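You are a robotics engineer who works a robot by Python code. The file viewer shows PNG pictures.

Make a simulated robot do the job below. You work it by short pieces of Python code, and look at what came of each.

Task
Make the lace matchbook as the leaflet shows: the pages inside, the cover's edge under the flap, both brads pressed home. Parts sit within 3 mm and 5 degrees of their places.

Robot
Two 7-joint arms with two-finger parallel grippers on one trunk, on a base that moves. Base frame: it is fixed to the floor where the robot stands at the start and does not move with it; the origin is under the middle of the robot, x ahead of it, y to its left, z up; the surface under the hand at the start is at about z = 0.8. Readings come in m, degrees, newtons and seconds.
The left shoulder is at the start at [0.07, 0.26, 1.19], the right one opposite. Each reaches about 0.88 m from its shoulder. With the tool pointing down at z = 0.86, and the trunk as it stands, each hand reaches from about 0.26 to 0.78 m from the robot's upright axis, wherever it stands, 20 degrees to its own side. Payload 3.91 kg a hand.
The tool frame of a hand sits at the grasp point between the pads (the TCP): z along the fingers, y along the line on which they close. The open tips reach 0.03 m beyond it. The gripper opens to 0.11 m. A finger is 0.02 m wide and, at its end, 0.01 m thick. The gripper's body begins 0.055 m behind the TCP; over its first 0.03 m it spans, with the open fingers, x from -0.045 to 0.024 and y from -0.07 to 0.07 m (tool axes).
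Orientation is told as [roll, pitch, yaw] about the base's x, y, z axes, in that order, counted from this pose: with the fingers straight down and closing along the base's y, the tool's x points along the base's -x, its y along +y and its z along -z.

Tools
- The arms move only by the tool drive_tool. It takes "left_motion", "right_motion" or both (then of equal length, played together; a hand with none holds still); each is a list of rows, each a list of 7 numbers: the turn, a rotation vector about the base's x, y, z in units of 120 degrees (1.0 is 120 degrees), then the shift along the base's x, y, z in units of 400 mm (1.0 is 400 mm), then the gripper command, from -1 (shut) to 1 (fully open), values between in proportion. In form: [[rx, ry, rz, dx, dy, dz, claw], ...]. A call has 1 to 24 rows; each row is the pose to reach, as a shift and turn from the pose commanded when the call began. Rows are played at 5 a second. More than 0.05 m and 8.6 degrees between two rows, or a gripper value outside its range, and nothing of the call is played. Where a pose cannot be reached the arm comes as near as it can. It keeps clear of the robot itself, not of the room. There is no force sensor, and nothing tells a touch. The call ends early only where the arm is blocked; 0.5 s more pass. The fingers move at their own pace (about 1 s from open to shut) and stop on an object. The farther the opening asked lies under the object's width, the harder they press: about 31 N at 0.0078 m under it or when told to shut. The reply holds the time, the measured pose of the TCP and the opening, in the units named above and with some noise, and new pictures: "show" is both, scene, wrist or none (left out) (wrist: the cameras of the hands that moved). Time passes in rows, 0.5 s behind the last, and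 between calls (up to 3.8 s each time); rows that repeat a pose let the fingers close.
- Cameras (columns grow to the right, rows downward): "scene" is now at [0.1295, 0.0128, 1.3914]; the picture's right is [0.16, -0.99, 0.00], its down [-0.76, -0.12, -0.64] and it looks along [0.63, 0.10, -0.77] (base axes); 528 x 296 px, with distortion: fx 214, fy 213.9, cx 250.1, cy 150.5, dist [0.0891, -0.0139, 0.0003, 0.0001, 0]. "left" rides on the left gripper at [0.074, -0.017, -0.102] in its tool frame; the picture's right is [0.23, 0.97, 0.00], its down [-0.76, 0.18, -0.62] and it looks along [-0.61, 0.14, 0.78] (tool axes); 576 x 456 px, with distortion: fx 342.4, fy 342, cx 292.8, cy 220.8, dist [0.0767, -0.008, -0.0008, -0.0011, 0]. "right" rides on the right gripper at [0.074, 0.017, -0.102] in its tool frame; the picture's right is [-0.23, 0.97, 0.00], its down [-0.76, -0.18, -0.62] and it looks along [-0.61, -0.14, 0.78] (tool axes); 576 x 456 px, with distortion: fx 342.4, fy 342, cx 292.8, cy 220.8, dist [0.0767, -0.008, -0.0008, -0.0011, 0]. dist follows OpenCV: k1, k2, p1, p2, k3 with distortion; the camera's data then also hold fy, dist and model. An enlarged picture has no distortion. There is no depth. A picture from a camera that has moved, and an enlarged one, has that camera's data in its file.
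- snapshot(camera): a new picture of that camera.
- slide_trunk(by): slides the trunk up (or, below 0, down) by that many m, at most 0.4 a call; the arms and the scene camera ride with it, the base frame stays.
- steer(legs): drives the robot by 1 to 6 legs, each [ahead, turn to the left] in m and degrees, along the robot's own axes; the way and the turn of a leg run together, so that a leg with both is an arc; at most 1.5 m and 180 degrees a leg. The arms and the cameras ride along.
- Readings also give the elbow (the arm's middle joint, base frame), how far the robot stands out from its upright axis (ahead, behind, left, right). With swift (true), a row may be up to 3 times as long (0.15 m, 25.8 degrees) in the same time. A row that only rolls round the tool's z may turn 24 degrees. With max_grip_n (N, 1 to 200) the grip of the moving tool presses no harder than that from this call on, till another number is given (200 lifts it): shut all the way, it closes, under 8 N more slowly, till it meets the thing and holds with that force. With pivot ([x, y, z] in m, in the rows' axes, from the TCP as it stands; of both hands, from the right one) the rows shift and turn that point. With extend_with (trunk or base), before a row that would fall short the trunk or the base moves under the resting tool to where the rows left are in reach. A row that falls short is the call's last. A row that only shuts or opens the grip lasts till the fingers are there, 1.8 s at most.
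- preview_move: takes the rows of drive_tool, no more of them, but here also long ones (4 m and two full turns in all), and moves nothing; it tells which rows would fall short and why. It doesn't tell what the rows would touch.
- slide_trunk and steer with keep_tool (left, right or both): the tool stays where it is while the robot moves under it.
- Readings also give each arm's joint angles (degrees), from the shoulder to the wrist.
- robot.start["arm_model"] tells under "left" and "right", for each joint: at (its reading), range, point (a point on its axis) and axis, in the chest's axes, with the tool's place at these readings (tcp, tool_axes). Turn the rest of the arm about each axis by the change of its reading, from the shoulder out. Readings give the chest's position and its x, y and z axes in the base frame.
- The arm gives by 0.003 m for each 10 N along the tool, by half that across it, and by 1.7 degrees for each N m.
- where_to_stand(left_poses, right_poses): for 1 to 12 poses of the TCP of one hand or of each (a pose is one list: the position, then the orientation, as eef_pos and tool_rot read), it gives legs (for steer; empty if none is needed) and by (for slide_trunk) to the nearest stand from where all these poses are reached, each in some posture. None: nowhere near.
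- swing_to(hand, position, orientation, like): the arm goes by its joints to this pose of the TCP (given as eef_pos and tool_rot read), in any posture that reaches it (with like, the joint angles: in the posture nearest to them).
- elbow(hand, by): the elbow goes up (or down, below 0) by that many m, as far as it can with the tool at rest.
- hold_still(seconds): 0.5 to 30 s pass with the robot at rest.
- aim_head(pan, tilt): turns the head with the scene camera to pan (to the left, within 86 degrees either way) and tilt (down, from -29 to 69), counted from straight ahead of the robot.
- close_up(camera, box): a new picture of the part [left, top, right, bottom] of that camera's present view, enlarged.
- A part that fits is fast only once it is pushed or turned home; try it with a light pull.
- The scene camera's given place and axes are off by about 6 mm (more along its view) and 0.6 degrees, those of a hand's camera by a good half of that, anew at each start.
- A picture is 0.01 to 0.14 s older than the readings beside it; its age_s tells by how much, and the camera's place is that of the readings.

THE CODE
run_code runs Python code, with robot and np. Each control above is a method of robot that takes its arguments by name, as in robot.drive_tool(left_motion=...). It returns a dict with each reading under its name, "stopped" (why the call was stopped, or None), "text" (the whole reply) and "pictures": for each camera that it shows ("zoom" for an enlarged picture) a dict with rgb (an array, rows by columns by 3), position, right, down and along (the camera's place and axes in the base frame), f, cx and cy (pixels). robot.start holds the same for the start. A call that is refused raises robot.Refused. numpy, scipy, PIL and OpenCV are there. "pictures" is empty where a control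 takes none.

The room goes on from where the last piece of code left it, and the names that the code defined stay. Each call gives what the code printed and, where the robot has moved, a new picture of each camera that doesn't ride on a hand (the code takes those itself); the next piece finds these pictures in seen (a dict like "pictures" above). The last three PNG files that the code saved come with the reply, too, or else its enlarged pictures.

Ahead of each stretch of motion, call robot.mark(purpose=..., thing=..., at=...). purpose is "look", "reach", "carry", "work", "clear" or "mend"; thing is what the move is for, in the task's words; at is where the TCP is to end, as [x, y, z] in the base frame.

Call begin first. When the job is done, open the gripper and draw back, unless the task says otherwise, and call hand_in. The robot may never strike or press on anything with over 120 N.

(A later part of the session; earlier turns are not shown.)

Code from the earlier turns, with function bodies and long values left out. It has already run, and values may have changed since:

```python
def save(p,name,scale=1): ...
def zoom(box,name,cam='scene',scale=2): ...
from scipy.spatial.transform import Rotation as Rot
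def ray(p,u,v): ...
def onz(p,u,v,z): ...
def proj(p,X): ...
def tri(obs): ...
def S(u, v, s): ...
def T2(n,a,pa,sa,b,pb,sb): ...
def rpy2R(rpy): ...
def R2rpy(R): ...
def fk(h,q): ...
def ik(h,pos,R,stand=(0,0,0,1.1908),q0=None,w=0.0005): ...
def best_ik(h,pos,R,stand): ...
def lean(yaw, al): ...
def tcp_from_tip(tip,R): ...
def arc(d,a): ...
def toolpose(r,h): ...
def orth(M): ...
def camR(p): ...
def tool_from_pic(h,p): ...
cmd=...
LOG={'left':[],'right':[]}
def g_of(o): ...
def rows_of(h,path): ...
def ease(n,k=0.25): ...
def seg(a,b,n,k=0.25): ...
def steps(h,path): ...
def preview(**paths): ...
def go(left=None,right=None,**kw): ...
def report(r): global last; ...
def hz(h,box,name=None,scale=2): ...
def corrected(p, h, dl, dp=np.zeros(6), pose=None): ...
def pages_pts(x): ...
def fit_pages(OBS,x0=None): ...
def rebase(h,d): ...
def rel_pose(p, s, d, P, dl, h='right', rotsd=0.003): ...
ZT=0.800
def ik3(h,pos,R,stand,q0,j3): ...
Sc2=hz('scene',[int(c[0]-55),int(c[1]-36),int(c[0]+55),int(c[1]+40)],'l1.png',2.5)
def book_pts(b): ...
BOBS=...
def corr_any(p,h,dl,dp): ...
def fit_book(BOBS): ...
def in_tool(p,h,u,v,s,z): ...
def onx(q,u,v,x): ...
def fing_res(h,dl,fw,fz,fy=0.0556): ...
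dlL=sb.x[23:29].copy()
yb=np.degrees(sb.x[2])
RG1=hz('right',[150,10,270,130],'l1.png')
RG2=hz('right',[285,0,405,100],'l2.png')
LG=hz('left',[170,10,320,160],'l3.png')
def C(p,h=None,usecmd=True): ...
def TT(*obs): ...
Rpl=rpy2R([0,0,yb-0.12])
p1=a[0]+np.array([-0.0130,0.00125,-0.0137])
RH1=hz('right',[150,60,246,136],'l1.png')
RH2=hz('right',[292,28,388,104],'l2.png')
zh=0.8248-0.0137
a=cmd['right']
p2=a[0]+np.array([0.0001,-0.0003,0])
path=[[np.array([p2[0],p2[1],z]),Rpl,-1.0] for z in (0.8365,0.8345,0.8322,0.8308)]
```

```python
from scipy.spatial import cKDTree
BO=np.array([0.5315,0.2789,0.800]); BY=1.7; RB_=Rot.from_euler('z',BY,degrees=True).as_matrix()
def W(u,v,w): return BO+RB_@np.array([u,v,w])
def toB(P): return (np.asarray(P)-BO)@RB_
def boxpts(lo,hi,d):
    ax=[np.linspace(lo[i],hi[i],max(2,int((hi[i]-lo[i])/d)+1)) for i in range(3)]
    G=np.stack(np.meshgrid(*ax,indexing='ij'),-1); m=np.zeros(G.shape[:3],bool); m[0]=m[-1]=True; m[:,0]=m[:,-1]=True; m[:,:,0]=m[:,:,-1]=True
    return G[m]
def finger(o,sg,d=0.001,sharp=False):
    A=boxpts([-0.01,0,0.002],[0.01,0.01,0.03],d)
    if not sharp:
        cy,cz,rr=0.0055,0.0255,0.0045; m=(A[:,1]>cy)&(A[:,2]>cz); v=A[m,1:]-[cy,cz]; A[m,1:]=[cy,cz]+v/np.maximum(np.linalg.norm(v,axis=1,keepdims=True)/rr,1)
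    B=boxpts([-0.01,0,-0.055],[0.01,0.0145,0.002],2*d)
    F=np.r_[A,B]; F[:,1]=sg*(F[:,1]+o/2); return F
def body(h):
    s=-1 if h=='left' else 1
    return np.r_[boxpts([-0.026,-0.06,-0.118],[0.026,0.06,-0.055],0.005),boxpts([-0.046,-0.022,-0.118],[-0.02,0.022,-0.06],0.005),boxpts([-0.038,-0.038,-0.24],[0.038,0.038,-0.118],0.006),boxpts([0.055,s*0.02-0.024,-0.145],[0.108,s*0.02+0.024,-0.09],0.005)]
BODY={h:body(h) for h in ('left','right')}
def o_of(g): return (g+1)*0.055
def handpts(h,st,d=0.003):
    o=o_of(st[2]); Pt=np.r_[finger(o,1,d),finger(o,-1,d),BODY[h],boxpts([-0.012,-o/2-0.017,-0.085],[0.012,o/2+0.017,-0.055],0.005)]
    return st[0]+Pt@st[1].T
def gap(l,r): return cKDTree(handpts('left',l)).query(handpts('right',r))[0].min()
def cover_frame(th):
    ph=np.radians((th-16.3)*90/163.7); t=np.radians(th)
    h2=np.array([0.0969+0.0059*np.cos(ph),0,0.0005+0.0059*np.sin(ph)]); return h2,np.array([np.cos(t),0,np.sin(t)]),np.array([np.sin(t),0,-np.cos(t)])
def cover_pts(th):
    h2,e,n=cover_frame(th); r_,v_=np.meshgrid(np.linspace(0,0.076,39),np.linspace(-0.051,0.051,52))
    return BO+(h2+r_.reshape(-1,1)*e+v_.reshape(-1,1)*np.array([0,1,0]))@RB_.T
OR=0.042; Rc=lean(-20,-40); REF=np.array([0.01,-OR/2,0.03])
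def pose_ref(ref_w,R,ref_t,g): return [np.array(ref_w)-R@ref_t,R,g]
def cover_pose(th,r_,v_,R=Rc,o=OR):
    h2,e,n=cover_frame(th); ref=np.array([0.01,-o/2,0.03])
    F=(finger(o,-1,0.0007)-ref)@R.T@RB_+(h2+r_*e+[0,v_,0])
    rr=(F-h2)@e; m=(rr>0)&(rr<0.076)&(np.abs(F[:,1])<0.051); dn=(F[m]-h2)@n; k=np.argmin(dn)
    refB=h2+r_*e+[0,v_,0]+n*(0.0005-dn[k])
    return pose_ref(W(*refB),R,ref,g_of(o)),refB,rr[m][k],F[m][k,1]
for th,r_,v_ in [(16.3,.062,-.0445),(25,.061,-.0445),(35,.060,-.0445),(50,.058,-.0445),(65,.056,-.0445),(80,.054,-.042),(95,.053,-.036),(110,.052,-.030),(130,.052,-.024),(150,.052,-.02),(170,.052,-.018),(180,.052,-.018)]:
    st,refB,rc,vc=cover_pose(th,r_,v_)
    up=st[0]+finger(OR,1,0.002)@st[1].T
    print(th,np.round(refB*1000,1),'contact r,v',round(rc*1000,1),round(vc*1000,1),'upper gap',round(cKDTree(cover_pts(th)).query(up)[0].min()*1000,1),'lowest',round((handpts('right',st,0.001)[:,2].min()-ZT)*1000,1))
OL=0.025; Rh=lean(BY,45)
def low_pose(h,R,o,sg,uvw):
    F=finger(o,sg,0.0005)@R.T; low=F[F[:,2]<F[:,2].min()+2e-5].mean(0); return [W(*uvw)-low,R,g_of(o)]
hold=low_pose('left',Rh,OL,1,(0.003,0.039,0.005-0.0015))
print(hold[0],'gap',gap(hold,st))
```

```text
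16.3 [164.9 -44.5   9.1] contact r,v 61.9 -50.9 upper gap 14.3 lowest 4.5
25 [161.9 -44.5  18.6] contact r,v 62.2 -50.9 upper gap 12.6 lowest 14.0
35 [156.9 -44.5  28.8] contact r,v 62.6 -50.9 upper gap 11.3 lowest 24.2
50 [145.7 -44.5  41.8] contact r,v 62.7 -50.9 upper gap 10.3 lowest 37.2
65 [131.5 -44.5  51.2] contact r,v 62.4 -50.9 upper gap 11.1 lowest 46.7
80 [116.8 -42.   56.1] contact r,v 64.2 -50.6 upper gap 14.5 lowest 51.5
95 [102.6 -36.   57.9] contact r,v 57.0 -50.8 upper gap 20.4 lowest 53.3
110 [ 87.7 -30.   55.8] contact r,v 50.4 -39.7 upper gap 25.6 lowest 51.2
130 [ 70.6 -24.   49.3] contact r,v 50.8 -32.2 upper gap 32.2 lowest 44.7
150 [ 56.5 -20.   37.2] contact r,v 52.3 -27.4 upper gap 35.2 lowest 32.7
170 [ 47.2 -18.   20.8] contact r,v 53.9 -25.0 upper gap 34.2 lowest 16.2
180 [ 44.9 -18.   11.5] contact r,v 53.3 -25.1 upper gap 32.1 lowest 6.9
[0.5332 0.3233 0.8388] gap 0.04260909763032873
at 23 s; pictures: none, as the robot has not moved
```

```python
from scipy.interpolate import PchipInterpolator, CubicSpline
def spline(sts,n,k=0.25,wr=0.003):
    R0=sts[0][1]; X=np.array([np.r_[s[0],Rot.from_matrix(s[1]@R0.T).as_rotvec(),s[2]] for s in sts])
    d=np.r_[0,np.cumsum([np.hypot(np.linalg.norm(X[i+1,:3]-X[i,:3]),wr*np.degrees(np.linalg.norm(X[i+1,3:6]-X[i,3:6])))+1e-6 for i in range(len(X)-1)])]
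    Y=PchipInterpolator(d/d[-1],X)(ease(n,k) if k else np.arange(1,n+1)/n)
    return [[y[:3],Rot.from_rotvec(y[3:6]).as_matrix()@R0,float(np.clip(y[6],-1,1))] for y in Y]
def slerp(A,B,t): return Rot.from_rotvec(Rot.from_matrix(B@A.T).as_rotvec()*t).as_matrix()@A
a=cmd['right']; ao=[a[0],a[1],g_of(0.106)]
dB=np.array([np.sin(np.radians(21.7)),np.cos(np.radians(21.7)),0])
refI=np.array([0.1649,-0.0445,0.0077]); refD=refI-0.015*dB
wp=[ao,[a[0]+[0.0,0,0.022],a[1],g_of(0.106)],[a[0]+[0.025,-0.025,0.056],slerp(a[1],Rc,0.35),g_of(0.08)],
    pose_ref(W(*(refD+[-0.012,-0.004,0.03])),slerp(a[1],Rc,0.95),REF,g_of(OR)),pose_ref(W(*refD),Rc,REF,g_of(OR))]
pr=[ao]+spline(wp,15,0.2)
b=cmd['left']; pre=[hold[0]+[-0.002,0.012,0.02],Rh,g_of(OL)]
pl=[b]*5+spline([b,pre,hold],11,0.35)
ct=cKDTree(cover_pts(16.3))
for l,r_ in zip(pl,pr):
    H=handpts('right',r_); HL=handpts('left',l)
    print(np.round(r_[0],4),'hands',round(gap(l,r_)*1000),'cover',round(ct.query(H)[0].min()*1000,1),'low',round((H[:,2].min()-ZT)*1000,1),'nut',round(np.linalg.norm(HL-[0.527,0.395,0.812],axis=1).min()*1000),'label',round(np.linalg.norm(H-[0.695,0.165,0.806],axis=1).min()*1000))
pv=preview(left=pl,right=pr)
```

```text
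[0.5795 0.2806 0.8308] hands 74 cover 44.8 low 0.8 nut 71 label 116
[0.5795 0.2806 0.8347] hands 74 cover 44.9 low 4.7 nut 71 label 117
[0.5795 0.2806 0.8458] hands 74 cover 47.3 low 15.8 nut 71 label 117
[0.5802 0.2798 0.8592] hands 77 cover 52.6 low 28.8 nut 71 label 119
[0.5862 0.273  0.8732] hands 93 cover 56.0 low 39.3 nut 71 label 117
[0.5957 0.2632 0.8835] hands 110 cover 56.4 low 45.3 nut 69 label 112
[0.6058 0.2546 0.8868] hands 119 cover 53.2 low 46.0 nut 64 label 104
[0.6179 0.2466 0.8864] hands 125 cover 48.1 low 44.1 nut 57 label 94
[0.6329 0.2379 0.8854] hands 127 cover 43.5 low 42.4 nut 51 label 81
[0.6492 0.2294 0.8836] hands 122 cover 38.9 low 41.0 nut 48 label 69
[0.6653 0.2223 0.8812] hands 117 cover 34.6 low 39.2 nut 50 label 58
[0.6794 0.2174 0.8779] hands 113 cover 30.2 low 36.8 nut 48 label 52
[0.6902 0.2159 0.8737] hands 108 cover 24.8 low 32.8 nut 48 label 49
[0.6966 0.2169 0.8599] hands 102 cover 12.1 low 18.8 nut 36 label 38
[0.6998 0.2182 0.848 ] hands 97 cover 9.5 low 7.0 nut 28 label 31
[0.7008 0.2188 0.8442] hands 95 cover 11.3 low 3.1 nut 25 label 29
[(np.float64(0.02012880738165269), np.float64(0.007826298381721455)), (np.float64(0.018438774155992658), np.float64(6.20789485100818))]
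every row is in reach
at 23 s; pictures: scene
```

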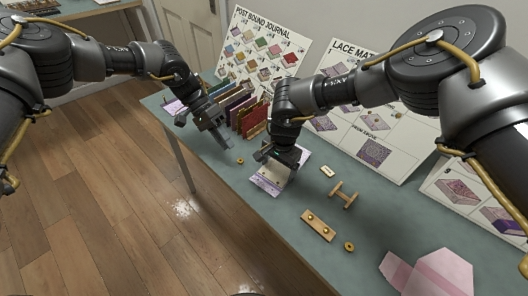

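```python
robot.mark(purpose='clear',thing='pages',at=[float(x) for x in a[0]])
r=go(right=[ao])
robot.mark(purpose='reach',thing='cover',at=[float(x) for x in pr[-1][0]])
r=go(left=pl[1:],right=pr[1:])
save(LOG['left'][-1]['pic'],'l1.png',2); save(LOG['right'][-1]['pic'],'l2.png',2)
Sc3=hz('scene',[225,125,345,205],'l3.png',2.5)
```

```text
t 24.1 stopped None chest [0.1181, 0.0007, 1.1894]
  left cmd [0.4994 0.4362 0.9062] err mm [ 1.2 -1.2  0.4] [ 1.1 -0.7 -0.2] rot [ 0.05 -0.18 -0.17] open 0.0248 q [94.5, 27.6, -118.9, 73.9, -44.8, 53.0, 118.5]
  right cmd [0.5795 0.2806 0.8308] err mm [-0.1  0.1 -0.9] [ 1.7  0.2 -0.4] rot [-0.04  0.01  0.19] open 0.1062 q [99.6, -8.0, -132.0, 78.2, -48.8, 17.4, -150.2]
t 27.6 stopped None chest [0.117, 0.0003, 1.1943]
  left cmd [0.5332 0.3233 0.8388] err mm [-1.1  0.6  3.1] [0.4 1.1 4.1] rot [-0.01 -0.2  -0.03] open 0.0239 q [84.3, 18.6, -112.8, 75.0, -40.0, 39.9, 126.1]
  right cmd [0.7008 0.2188 0.8442] err mm [ 0.2 -0.3 -0.4] [ 1.5 -0.2  0.7] rot [-0.4  -0.11 -0.03] open 0.0422 q [93.1, 27.6, -128.0, 100.0, -17.9, -23.0, -155.7]
at 28 s; pictures: scene, l1.png, l2.png, l3.png
```

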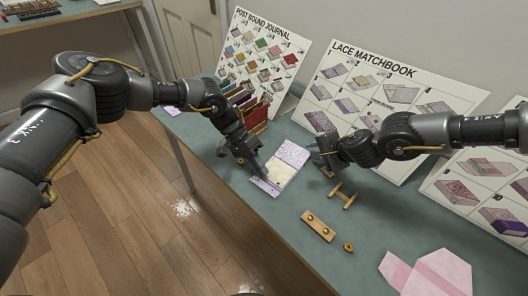

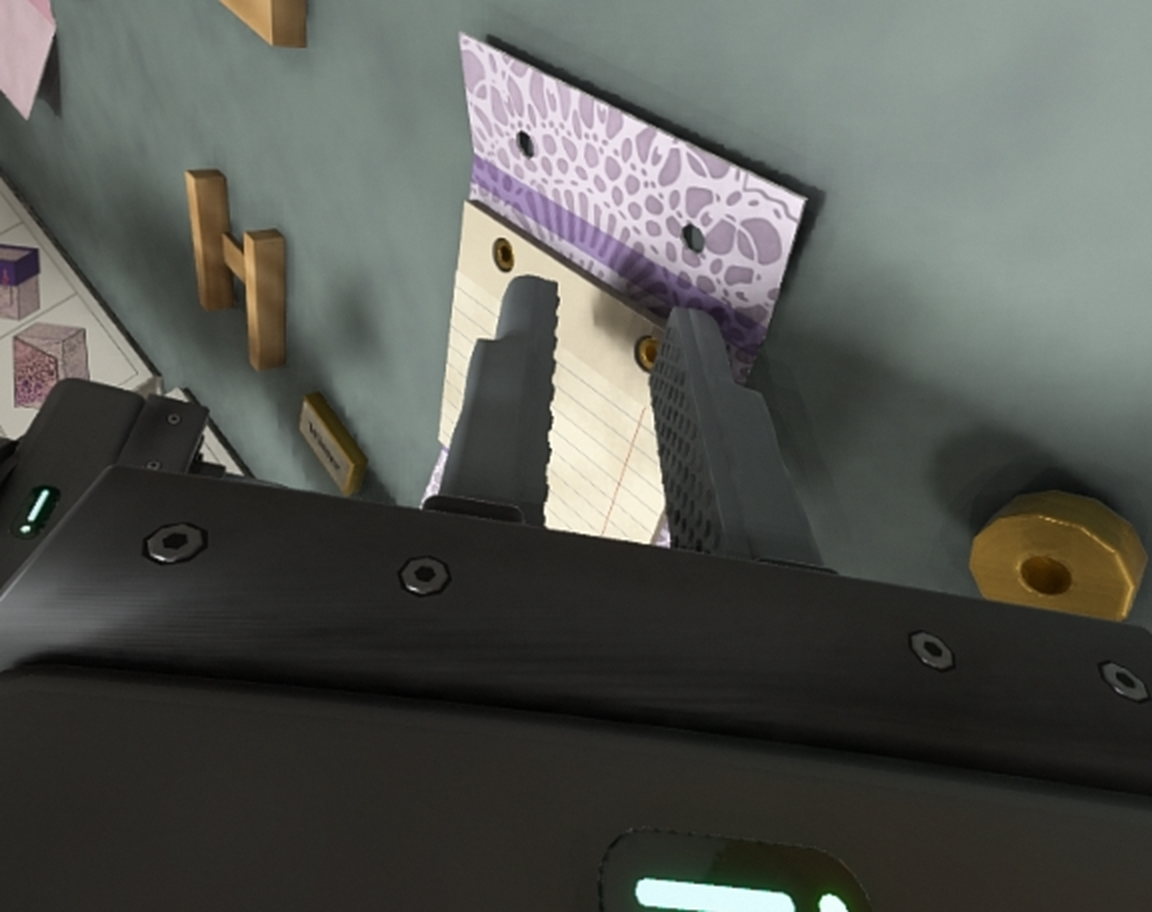

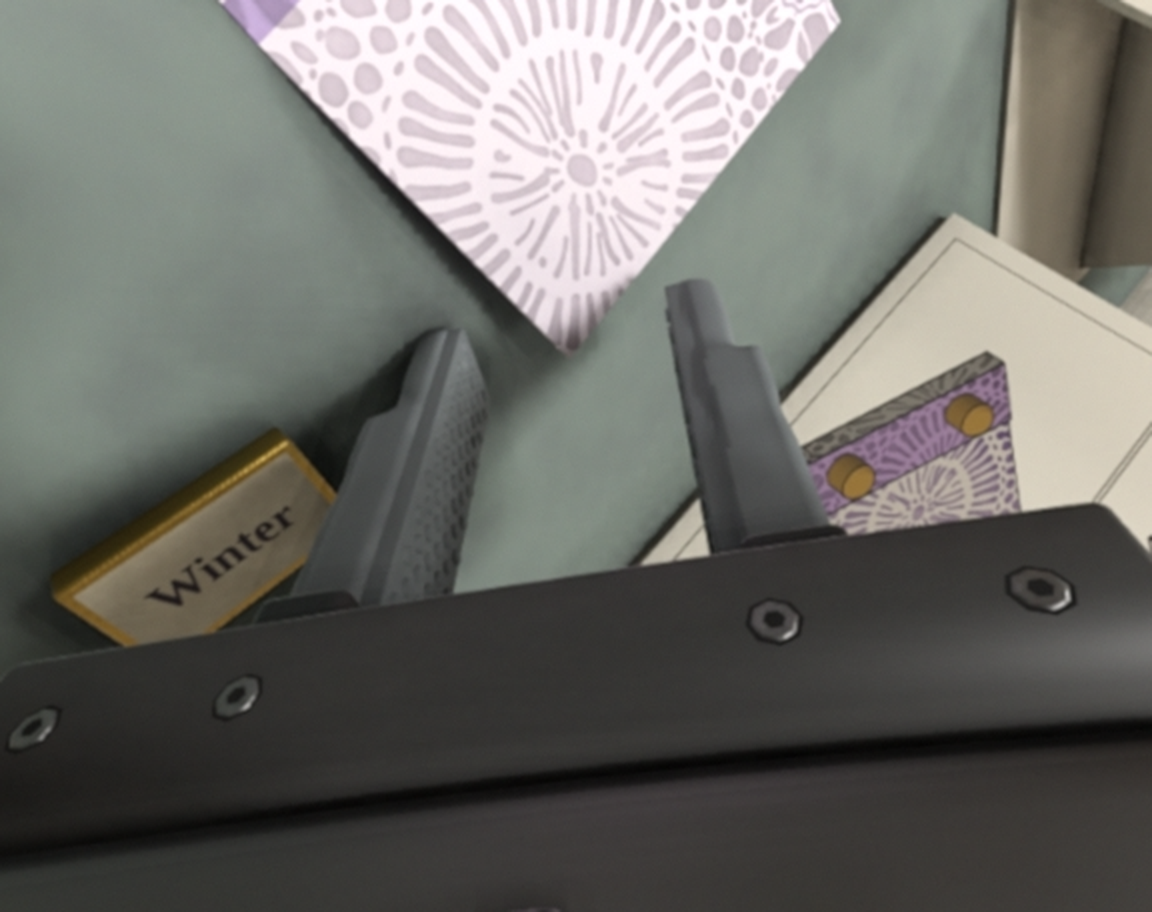

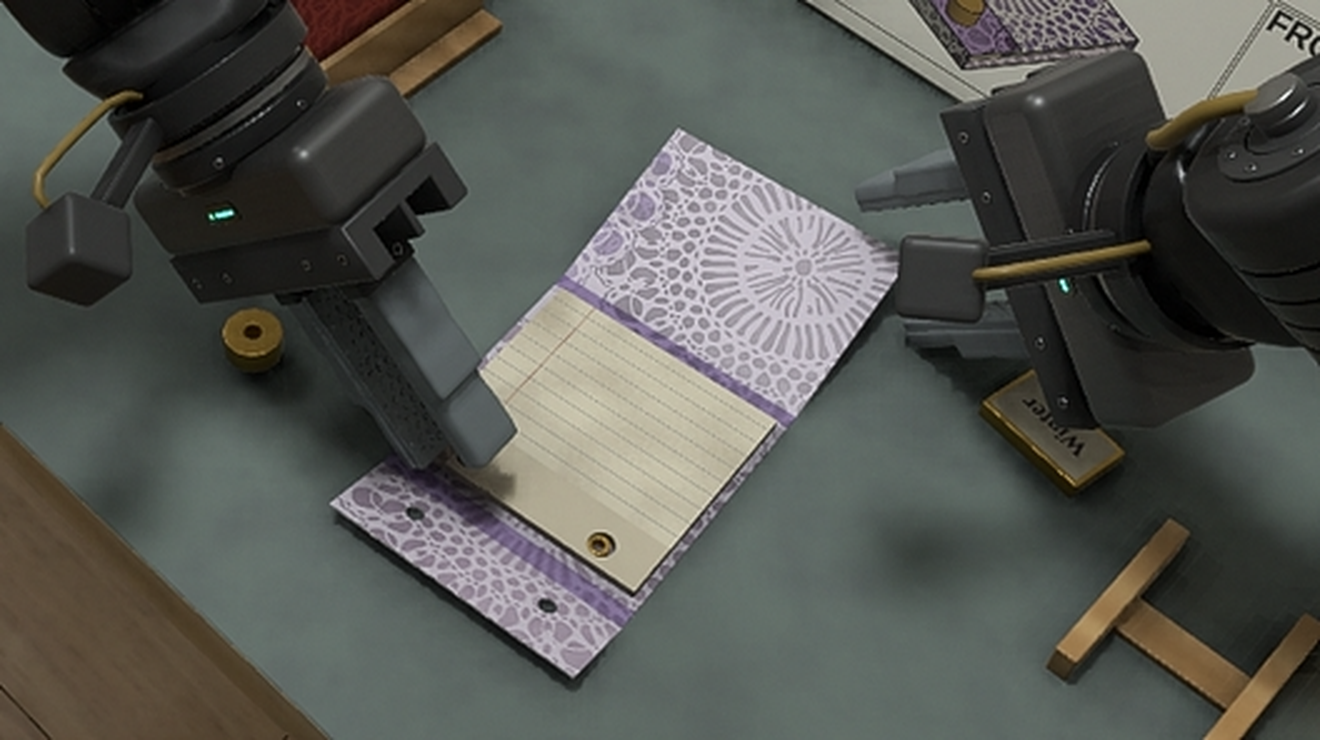

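```python
RJ=LOG['right'][-1]['pic']; RJ['cmd']=[cmd['right'][0].copy(),cmd['right'][1].copy()]; RJ['hand']='right'
h2,e,n=cover_frame(16.3)
print(proj(C(RJ),[W(*(h2+0.076*e+[0,-0.051,0.0005])),W(*(h2+0.076*e+[0,0.051,0.0005])),W(*(h2+[0,-0.051,0.0005]))])*2+.5)
print('spine R on table plane',toB(onz(C(RJ),*S(260,42,2),0.801))*1000)
X,e_=tri([(C(RJ),*S(571,355,2)),(C(Sc2),*S(984,219,2.5))]); print('corner R',toB(X)*1000,e_)
X,e_=tri([(C(RJ),*S(841,20,2)),(C(Sc2),*S(738,82,2.5))]); print('corner L',toB(X)*1000,e_)
LJ=hz('left',[205,5,425,205],'l1.png')
```

```text
[[568.6081 363.4245]
 [840.2019  26.7282]
 [255.5287  48.5855]]
spine R on table plane [102.6364 -49.7397   1.    ]
corner R [137.9187 -62.3837  65.8132] [6.662339631299023e-05, 6.662339631293364e-05]
corner L [172.8034  48.9779  24.6309] [6.20202294205328e-05, 6.202022942075084e-05]
at 28 s; pictures: l1.png
```

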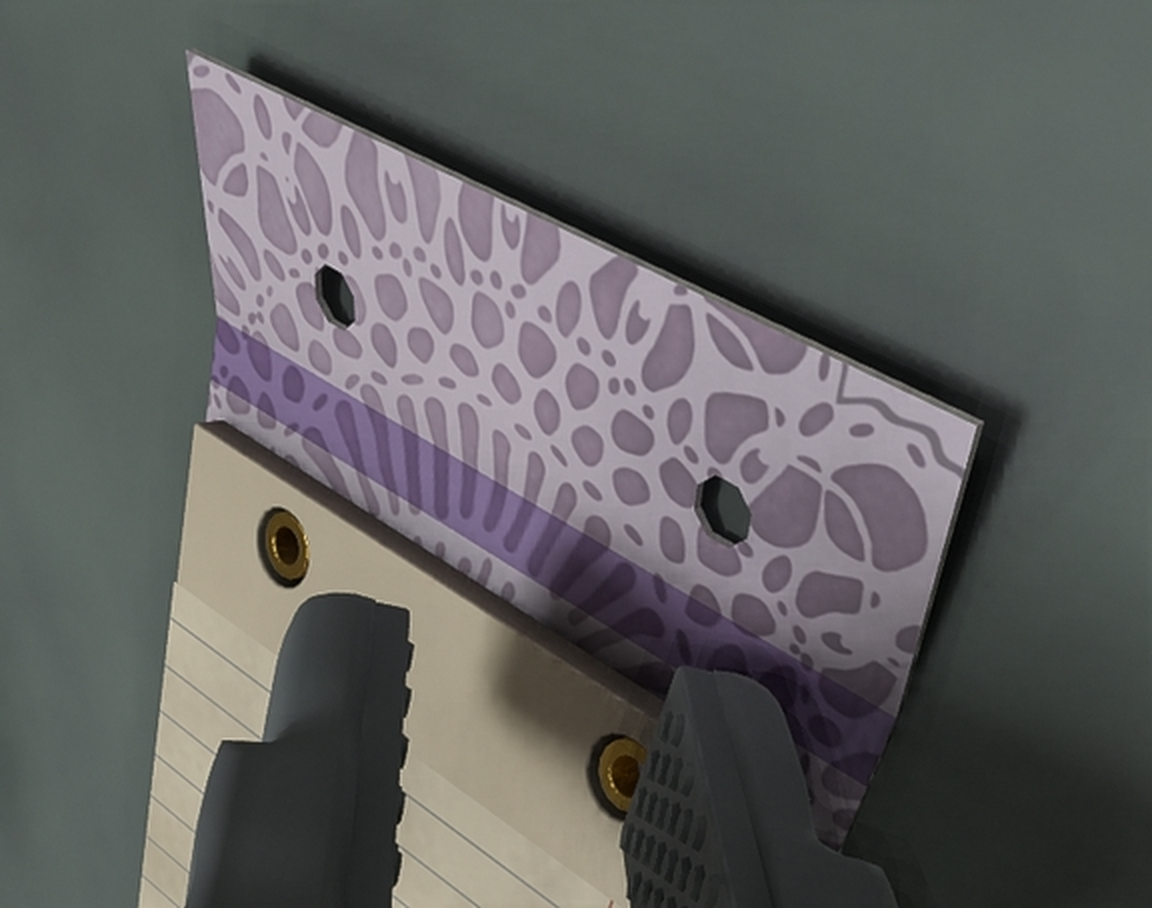

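```python
dLG={'eyeR':(425,480),'eyeL':(684,646),'holeR':(457,261),'holeL':(735,417),'flapR':(333,58),'flapL':(871,331),'soutR':(369,284),'soutL':(862,576),'sinR':(364,341),'sinL':(852,636)}
dLJ={'flapR':(186,49),'flapL':(977,423),'holeR':(335,296),'holeL':(723,510),'soutR':(217,316),'soutL':(896,720),'sinR':(210,382),'sinL':(866,784),'eyeR':(287,546),'eyeL':(624,775)}
BOBS2=BOBS+[('left',LG,2,dLG),('left',LJ,2,dLJ),('right',RG1,2,{'eyeR':(432,337)}),('right',RG2,2,{'eyeL':(464,157)}),('right',RJ,2,{'covR':(571,355),'covL':(841,20),'poutR':(260,42)})]
sb2=fit_book(BOBS2); print(sb2.x[35:].reshape(-1,6)*1000)
b=sb2.x[:17].copy(); b[:3]=[BO[0],BO[1],np.radians(BY)]; BPm=book_pts(b)
print({k:np.round(toB(BPm[k])*1000,1) for k in ('flapL','soutL','holeL','eyeL')})
for dl in (dlL,sb2.x[23:29]):
  for p,d in ((LG,dLG),(LJ,dLJ)):
    x,c=rel_pose(p,2,d,BPm,dl,'left',0.005); print(x[:3]*1000,np.degrees(x[3:]),c)
  F=(finger(0.0239,1,0.0005)@(Rot.from_rotvec(x[3:]).as_matrix()@Rh).T)+LJ['cmd'][0]+x[:3]; print('lowest, rounded model',(F[:,2].min()-ZT)*1000)
```

```text
x 532.02 +- 0.47 | y 278.69 +- 0.44 | yaw 2.02 +- 0.11 | W 101.93 +- 0.23 | Lb 96.53 +- 0.33 | spine 5.94 +- 0.4 | Lc 75.94 +- 0.33 | ac 16.14 +- 0.49 | strip 7.53 +- 0.1 | Lf 29.98 +- 0.12 | af 15.68 +- 0.27 | eu 10.98 +- 0.11 | es 55.82 +- 0.16 | eh 4.97 +- 0.15 | hr 11.12 +- 0.1 | a1 1.2 +- 1.02 | a2 -0.59 +- 4.34 | 
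scene [ 1.012  -2.3063  7.1074] [ 0.0649 -0.104  -0.295 ] left [-0.4125 -4.8621 -3.4834] [-0.1541  0.0595  0.2063] right [0.4514 3.2026 0.745 ] [ 0.0441  0.1994 -0.1543] cost 94.66655837043682 131
[[ 0.266   0.2323 -0.1207  0.288  -0.1436 -0.2981]
 [ 0.0706 -0.4193  0.4297 -0.6234 -0.69    1.1648]
 [-0.004  -0.2779  0.0495 -0.335  -0.0802  0.4134]
 [ 0.5368 -0.1367  0.2524  0.389   0.6175  1.0999]
 [-0.4115  0.441   0.0737  0.2439 -0.7367 -2.3095]
 [ 0.281   0.3963 -0.0758  0.0701 -0.0576 -0.0415]
 [ 0.0722  0.5058  0.0453  0.0847 -0.0033 -0.0983]
 [-0.8111 -0.7414 -0.2615 -0.259   0.0901  0.4565]]
{'flapL': array([-36.4,  51. ,   9.1]), 'soutL': array([-7.5, 51. ,  1. ]), 'holeL': array([-18.2,  27.9,   4. ]), 'eyeL': array([11. , 27.9,  5.8])}
[ 2.1079 -0.524   0.6075] [ 0.3229  0.2018 -0.3819] 10.042802811045826
[-0.1538  1.571   4.1805] [ 0.1621 -0.1449 -0.521 ] 21.253603198269108
lowest, rounded model 8.022465336095074
[ 2.0822 -0.3062  0.7974] [ 0.1585  0.0647 -0.3631] 7.880873200956313
[-0.2502  1.7451  4.1377] [ 0.0018 -0.286  -0.4979] 21.990040264426728
lowest, rounded model 7.972196737872417
at 28 s; pictures: none, as the robot has not moved
```

```python
_f=finger
def finger(o,sg,d=0.001,sharp=True): return _f(o,sg,d,sharp)
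DV=0.0012
def cpose(th,r_,v_):
    st,refB,rc,vc=cover_pose(th,r_,v_); st[0]=st[0]+RB_@np.array([0,DV,0]); return st
g_=g_of(OR)
ins=[pose_ref(W(*(refD+(refI+[0,DV,0]-refD)*t)),Rc,REF,g_) for t in (0.3,0.75,1.0)]
arcp=[cpose(*x) for x in [(19,.0618,-.0443),(25,.061,-.044),(33,.0602,-.044),(42,.059,-.044),(51,.058,-.044),(58,.057,-.044)]]
path=ins+arcp
print(np.array([toB(p[0]+p[1]@REF) for p in path])*1000)
robot.mark(purpose='work',thing='cover',at=[float(x) for x in cpose(180,.052,-.018)[0]])
r=go(right=path)
save(LOG['right'][-1]['pic'],'l2.png',1.5)
Sc4=hz('scene',[225,125,345,205],'l3.png',2.5)
```

```text
[[161.0177 -53.8959   7.7   ]
 [163.5134 -47.0842   7.7   ]
 [164.9    -43.3      7.7   ]
 [164.2047 -43.1     12.137 ]
 [162.1336 -42.8     18.0448]
 [158.314  -42.8     26.3729]
 [152.3997 -42.8     34.8301]
 [145.3177 -42.8     42.3679]
 [138.8814 -42.8     47.1741]]
t 29.9 stopped None chest [0.1166, -0.0006, 1.2034]
  left cmd [0.5332 0.3233 0.8388] err mm [-0.6  0.4  3.1] [1.  0.9 4. ] rot [-0.01 -0.25  0.07] open 0.0239 q [83.4, 18.1, -113.2, 73.9, -39.5, 39.8, 125.5]
  right cmd [0.6799 0.2338 0.8837] err mm [-1.7 -1.1 -0.6] [-0.7  0.  -0. ] rot [-0.31  0.04  0.04] open 0.0423 q [96.1, 25.8, -125.6, 103.9, -23.0, -25.1, -150.3]
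at 30 s; pictures: scene, l2.png, l3.png
```

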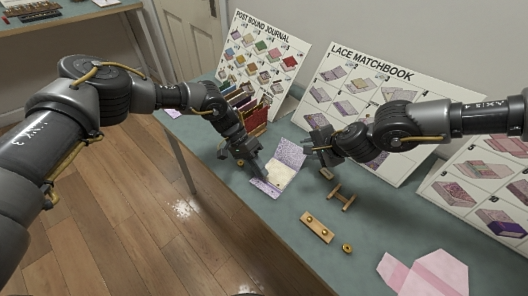

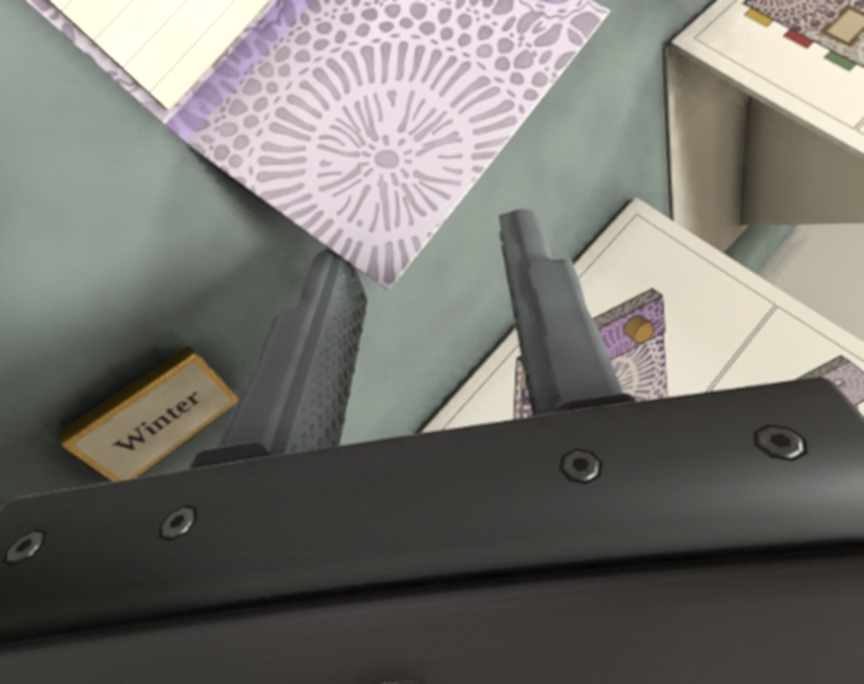

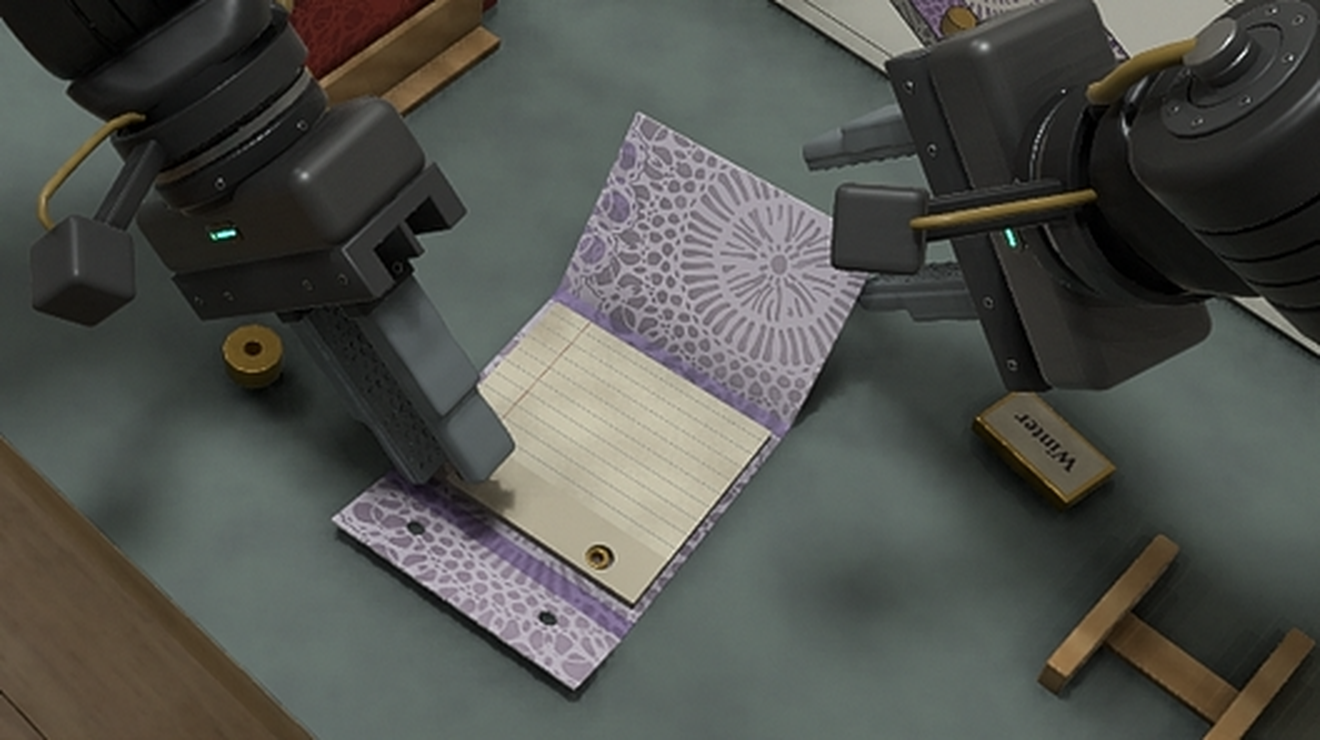

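```python
RK=hz('right',[90,50,290,220],'l1.png')
RK0=LOG['right'][-1]['pic']; RK0['cmd']=[cmd['right'][0].copy(),cmd['right'][1].copy()]; RK0['hand']='right'
def onv(q,uv,s,v):
    o,d=ray(q,*S(*uv,s)); o=toB(o); d=d@RB_; return o+d*(v-o[1])/d[1]
print('corner R',onv(C(RK0),(388,289),1.5,-0.0498)*1000,'corner L',onv(C(RK0),(609,10),1.5,0.0522)*1000,'scene L',onv(C(Sc4),(638,112),2.5,0.051)*1000)
print('ref px',proj(C(RK),cmd['right'][0]+cmd['right'][1]@REF)*2)
```

```text
corner R [135.7376 -49.8     77.6323] corner L [141.5457  52.2     68.2081] scene L [141.9437  51.      68.3899]
ref px [[799.2635 594.6066]]
at 30 s; pictures: l1.png
```

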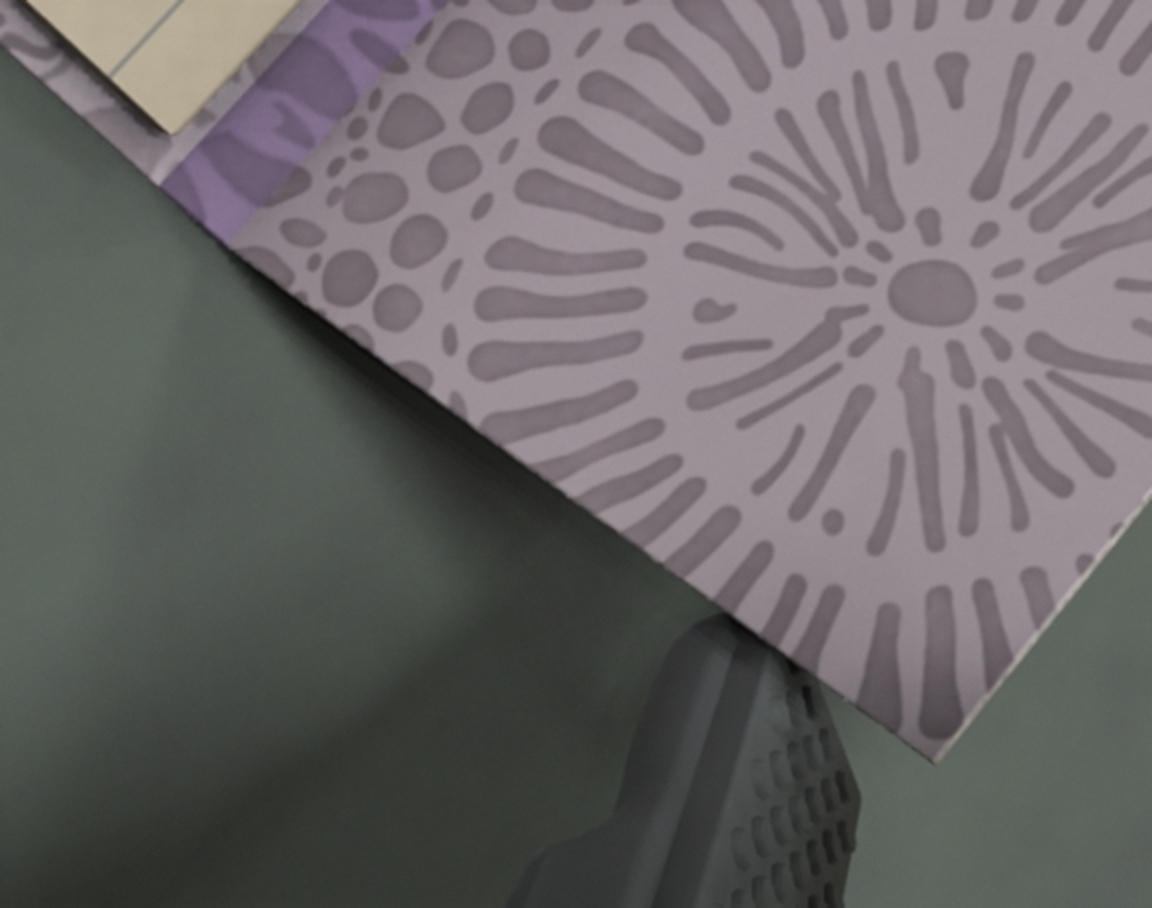

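```python
lst=[(64,.056,-.0435),(73,.055,-.042),(84,.054,-.039),(96,.053,-.035),(109,.052,-.031),(122,.052,-.027),(135,.052,-.024),(148,.052,-.021),(159,.052,-.02),(168,.052,-.02),(174,.052,-.02),(178,.052,-.02),(180,.052,-.02)]
path=[cpose(*x) for x in lst]
path[-1][0]=path[-1][0]+[0,0,-0.001]
print([round(gap(cmd['left'],p)*1000) for p in path]); print(toB(handpts('right',path[-1],0.001))[:,2].min())
pv=preview(right=path)
robot.mark(purpose='work',thing='cover',at=[float(x) for x in path[-1][0]])
r=go(right=path)
save(LOG['left'][-1]['pic'],'l1.png',1.5);save(LOG['right'][-1]['pic'],'l2.png',1.5)
Sc5=hz('scene',[225,135,325,205],'l3.png',2.5)
```

```text
[97, 98, 98, 96, 84, 73, 64, 53, 47, 45, 44, 44, 43]
0.005899999999999905
[(np.float64(0.013883111710481448), np.float64(0.0))]
every row is in reach
t 32.8 stopped None chest [0.1164, -0.001, 1.2034]
  left cmd [0.5332 0.3233 0.8388] err mm [-0.9  0.4  3.2] [0.7 0.9 4. ] rot [ 0.04 -0.22  0.03] open 0.0243 q [83.4, 18.1, -113.3, 73.8, -39.5, 39.8, 125.5]
  right cmd [0.5852 0.255  0.8488] err mm [ 0.3 -1.3  1.6] [ 0.3 -1.3  0.9] rot [-0.11 -0.04 -0.06] open 0.0419 q [90.6, 16.8, -124.3, 110.2, -26.8, -39.8, -141.3]
at 33 s; pictures: scene, l1.png, l2.png, l3.png
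```

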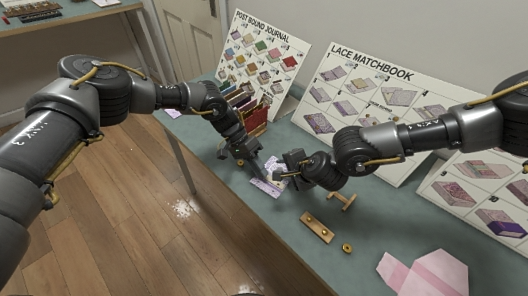

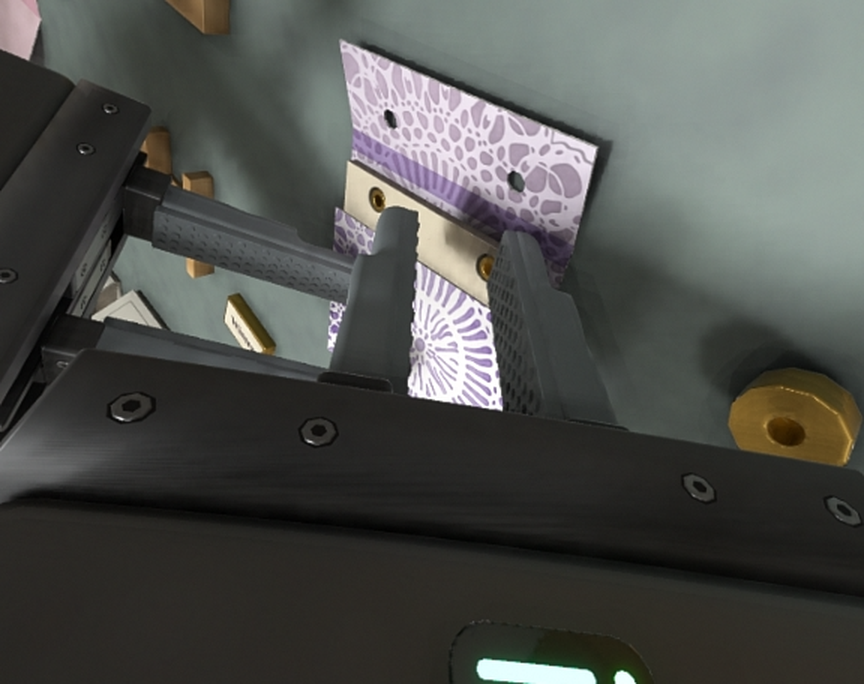

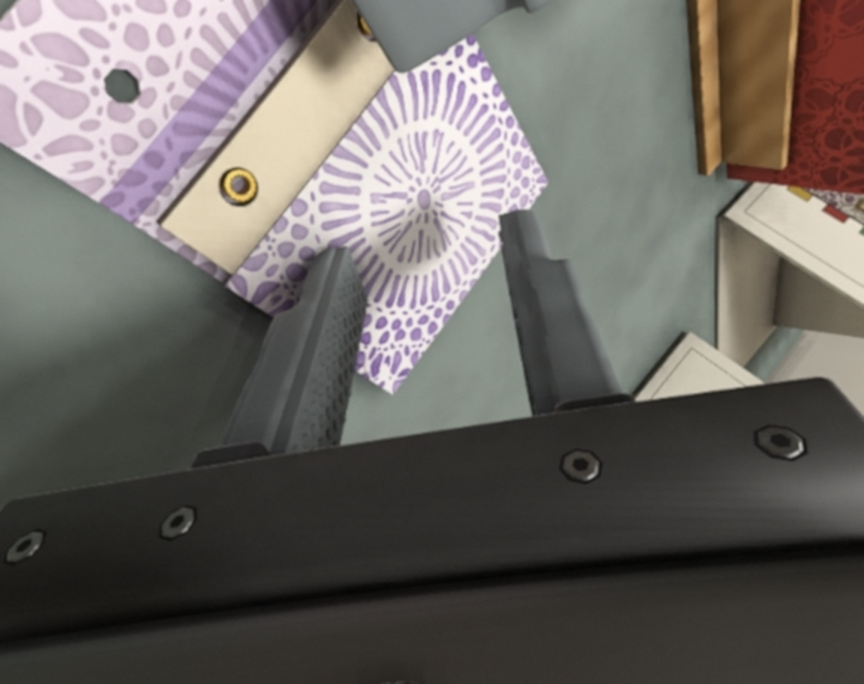

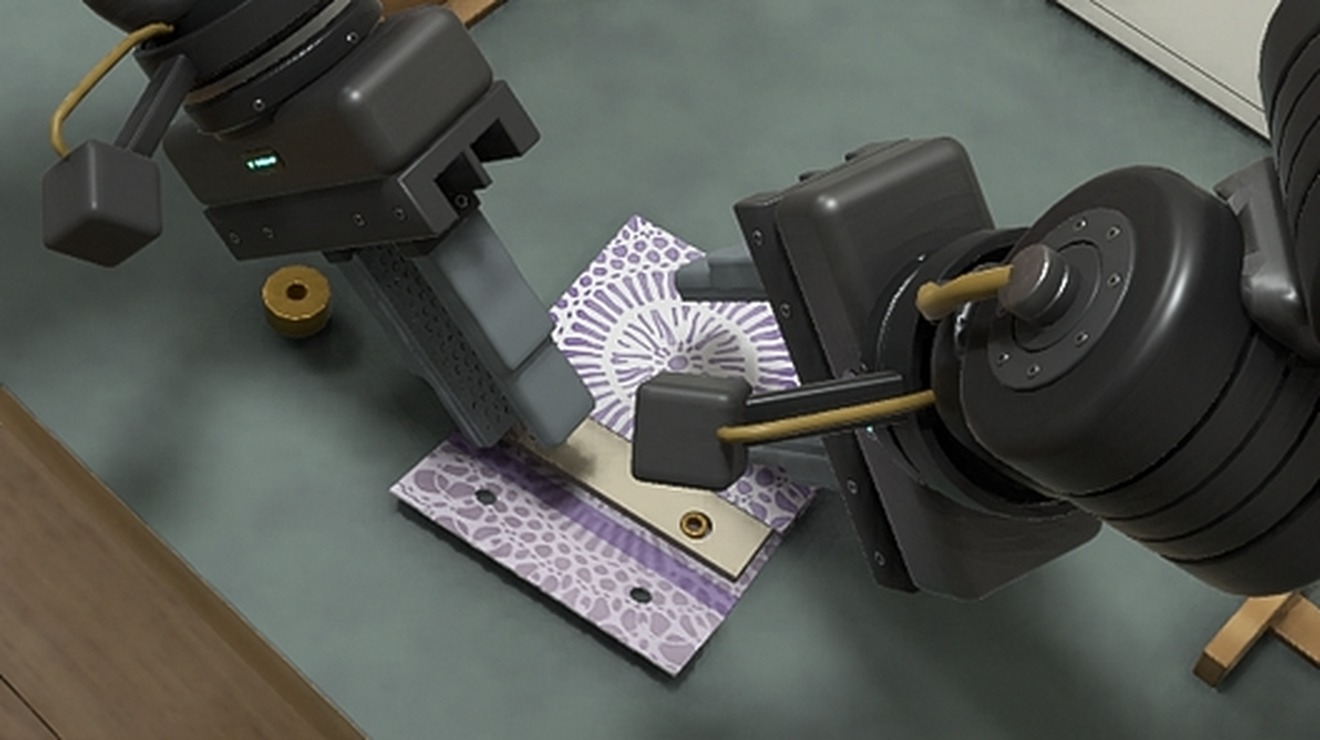

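```python
RL=hz('right',[60,80,230,230],'l1.png')
LL=hz('left',[200,90,300,190],'l2.png')
RL0=LOG['right'][-1]['pic']; RL0['cmd']=[cmd['right'][0].copy(),cmd['right'][1].copy()]; RL0['hand']='right'
for n,uv,z in [('eyeR',(239,186),0.8057),('cov edge R',(226,286),0.807),('spine R',(391,394),0.807),('spine L',(549,183),0.807),('cov edge L',(472,35),0.807),('sinR',(131,222),0.801),('pages A',(160,223),0.8055)]:
    print(n,toB(onz(C(RL0),*S(*uv,1.5),z))*1000)
```

```text
eyeR [ 14.9091 -27.5827   5.7   ]
cov edge R [ 28.5787 -49.1593   7.    ]
spine R [101.819  -45.5361   7.    ]
spine L [98.2804 55.0244  7.    ]
cov edge L [35.1248 51.7918  7.    ]
sinR [  4.8117 -50.2261   1.    ]
pages A [  7.8507 -46.3745   5.5   ]
at 33 s; pictures: l1.png, l2.png
```

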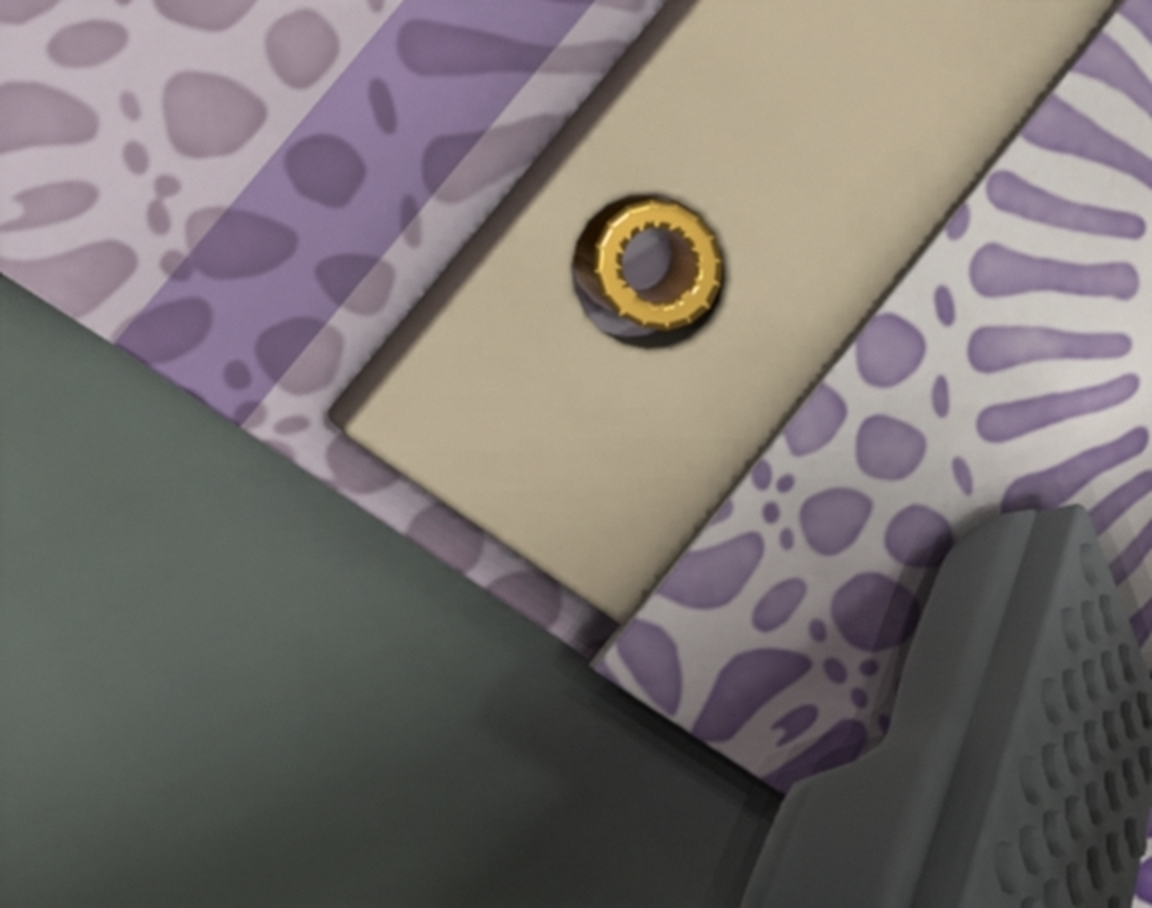

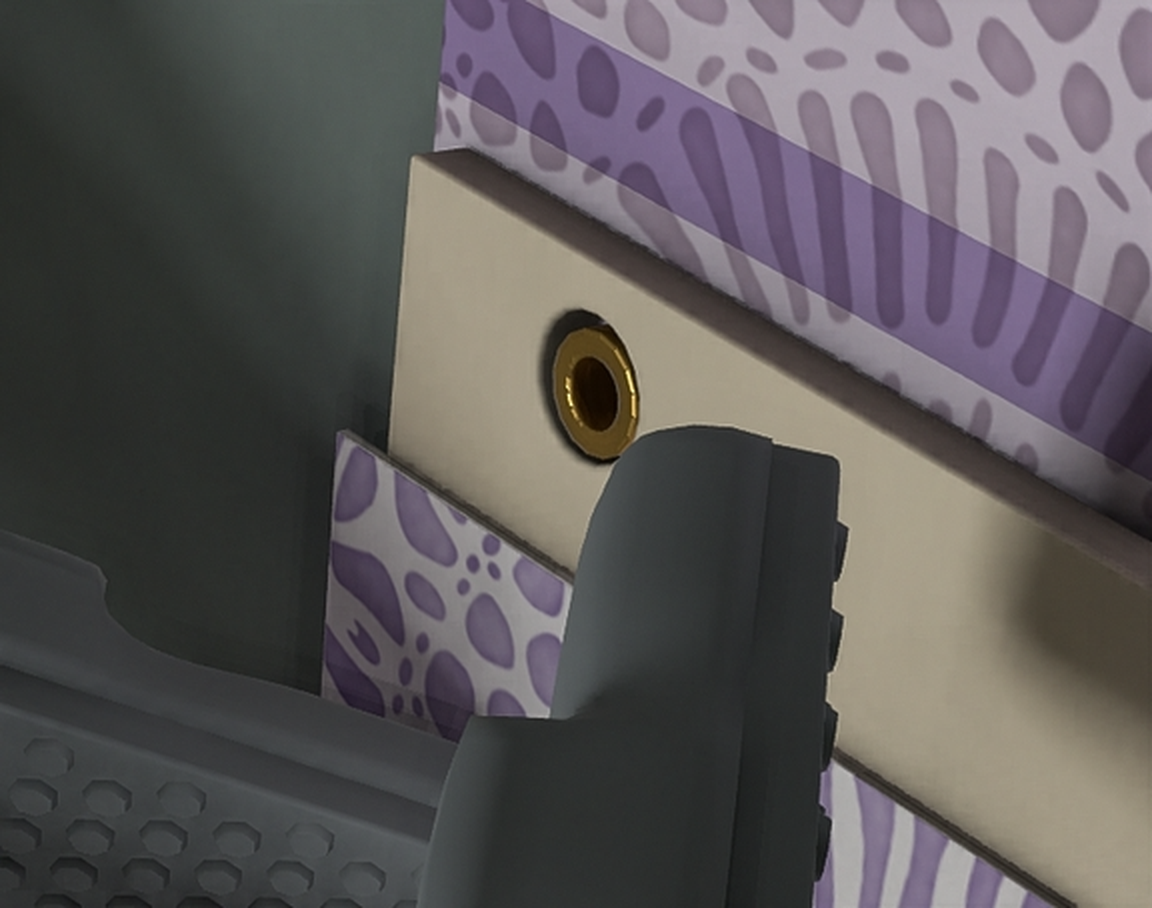

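```python
LM=hz('left',[205,5,425,205],'l1.png')
RM=hz('right',[200,90,390,280],'l2.png')
Sc6=hz('scene',[245,150,315,205],'l3.png',2.5)
```

```text
at 33 s; pictures: l1.png, l2.png, l3.png
```

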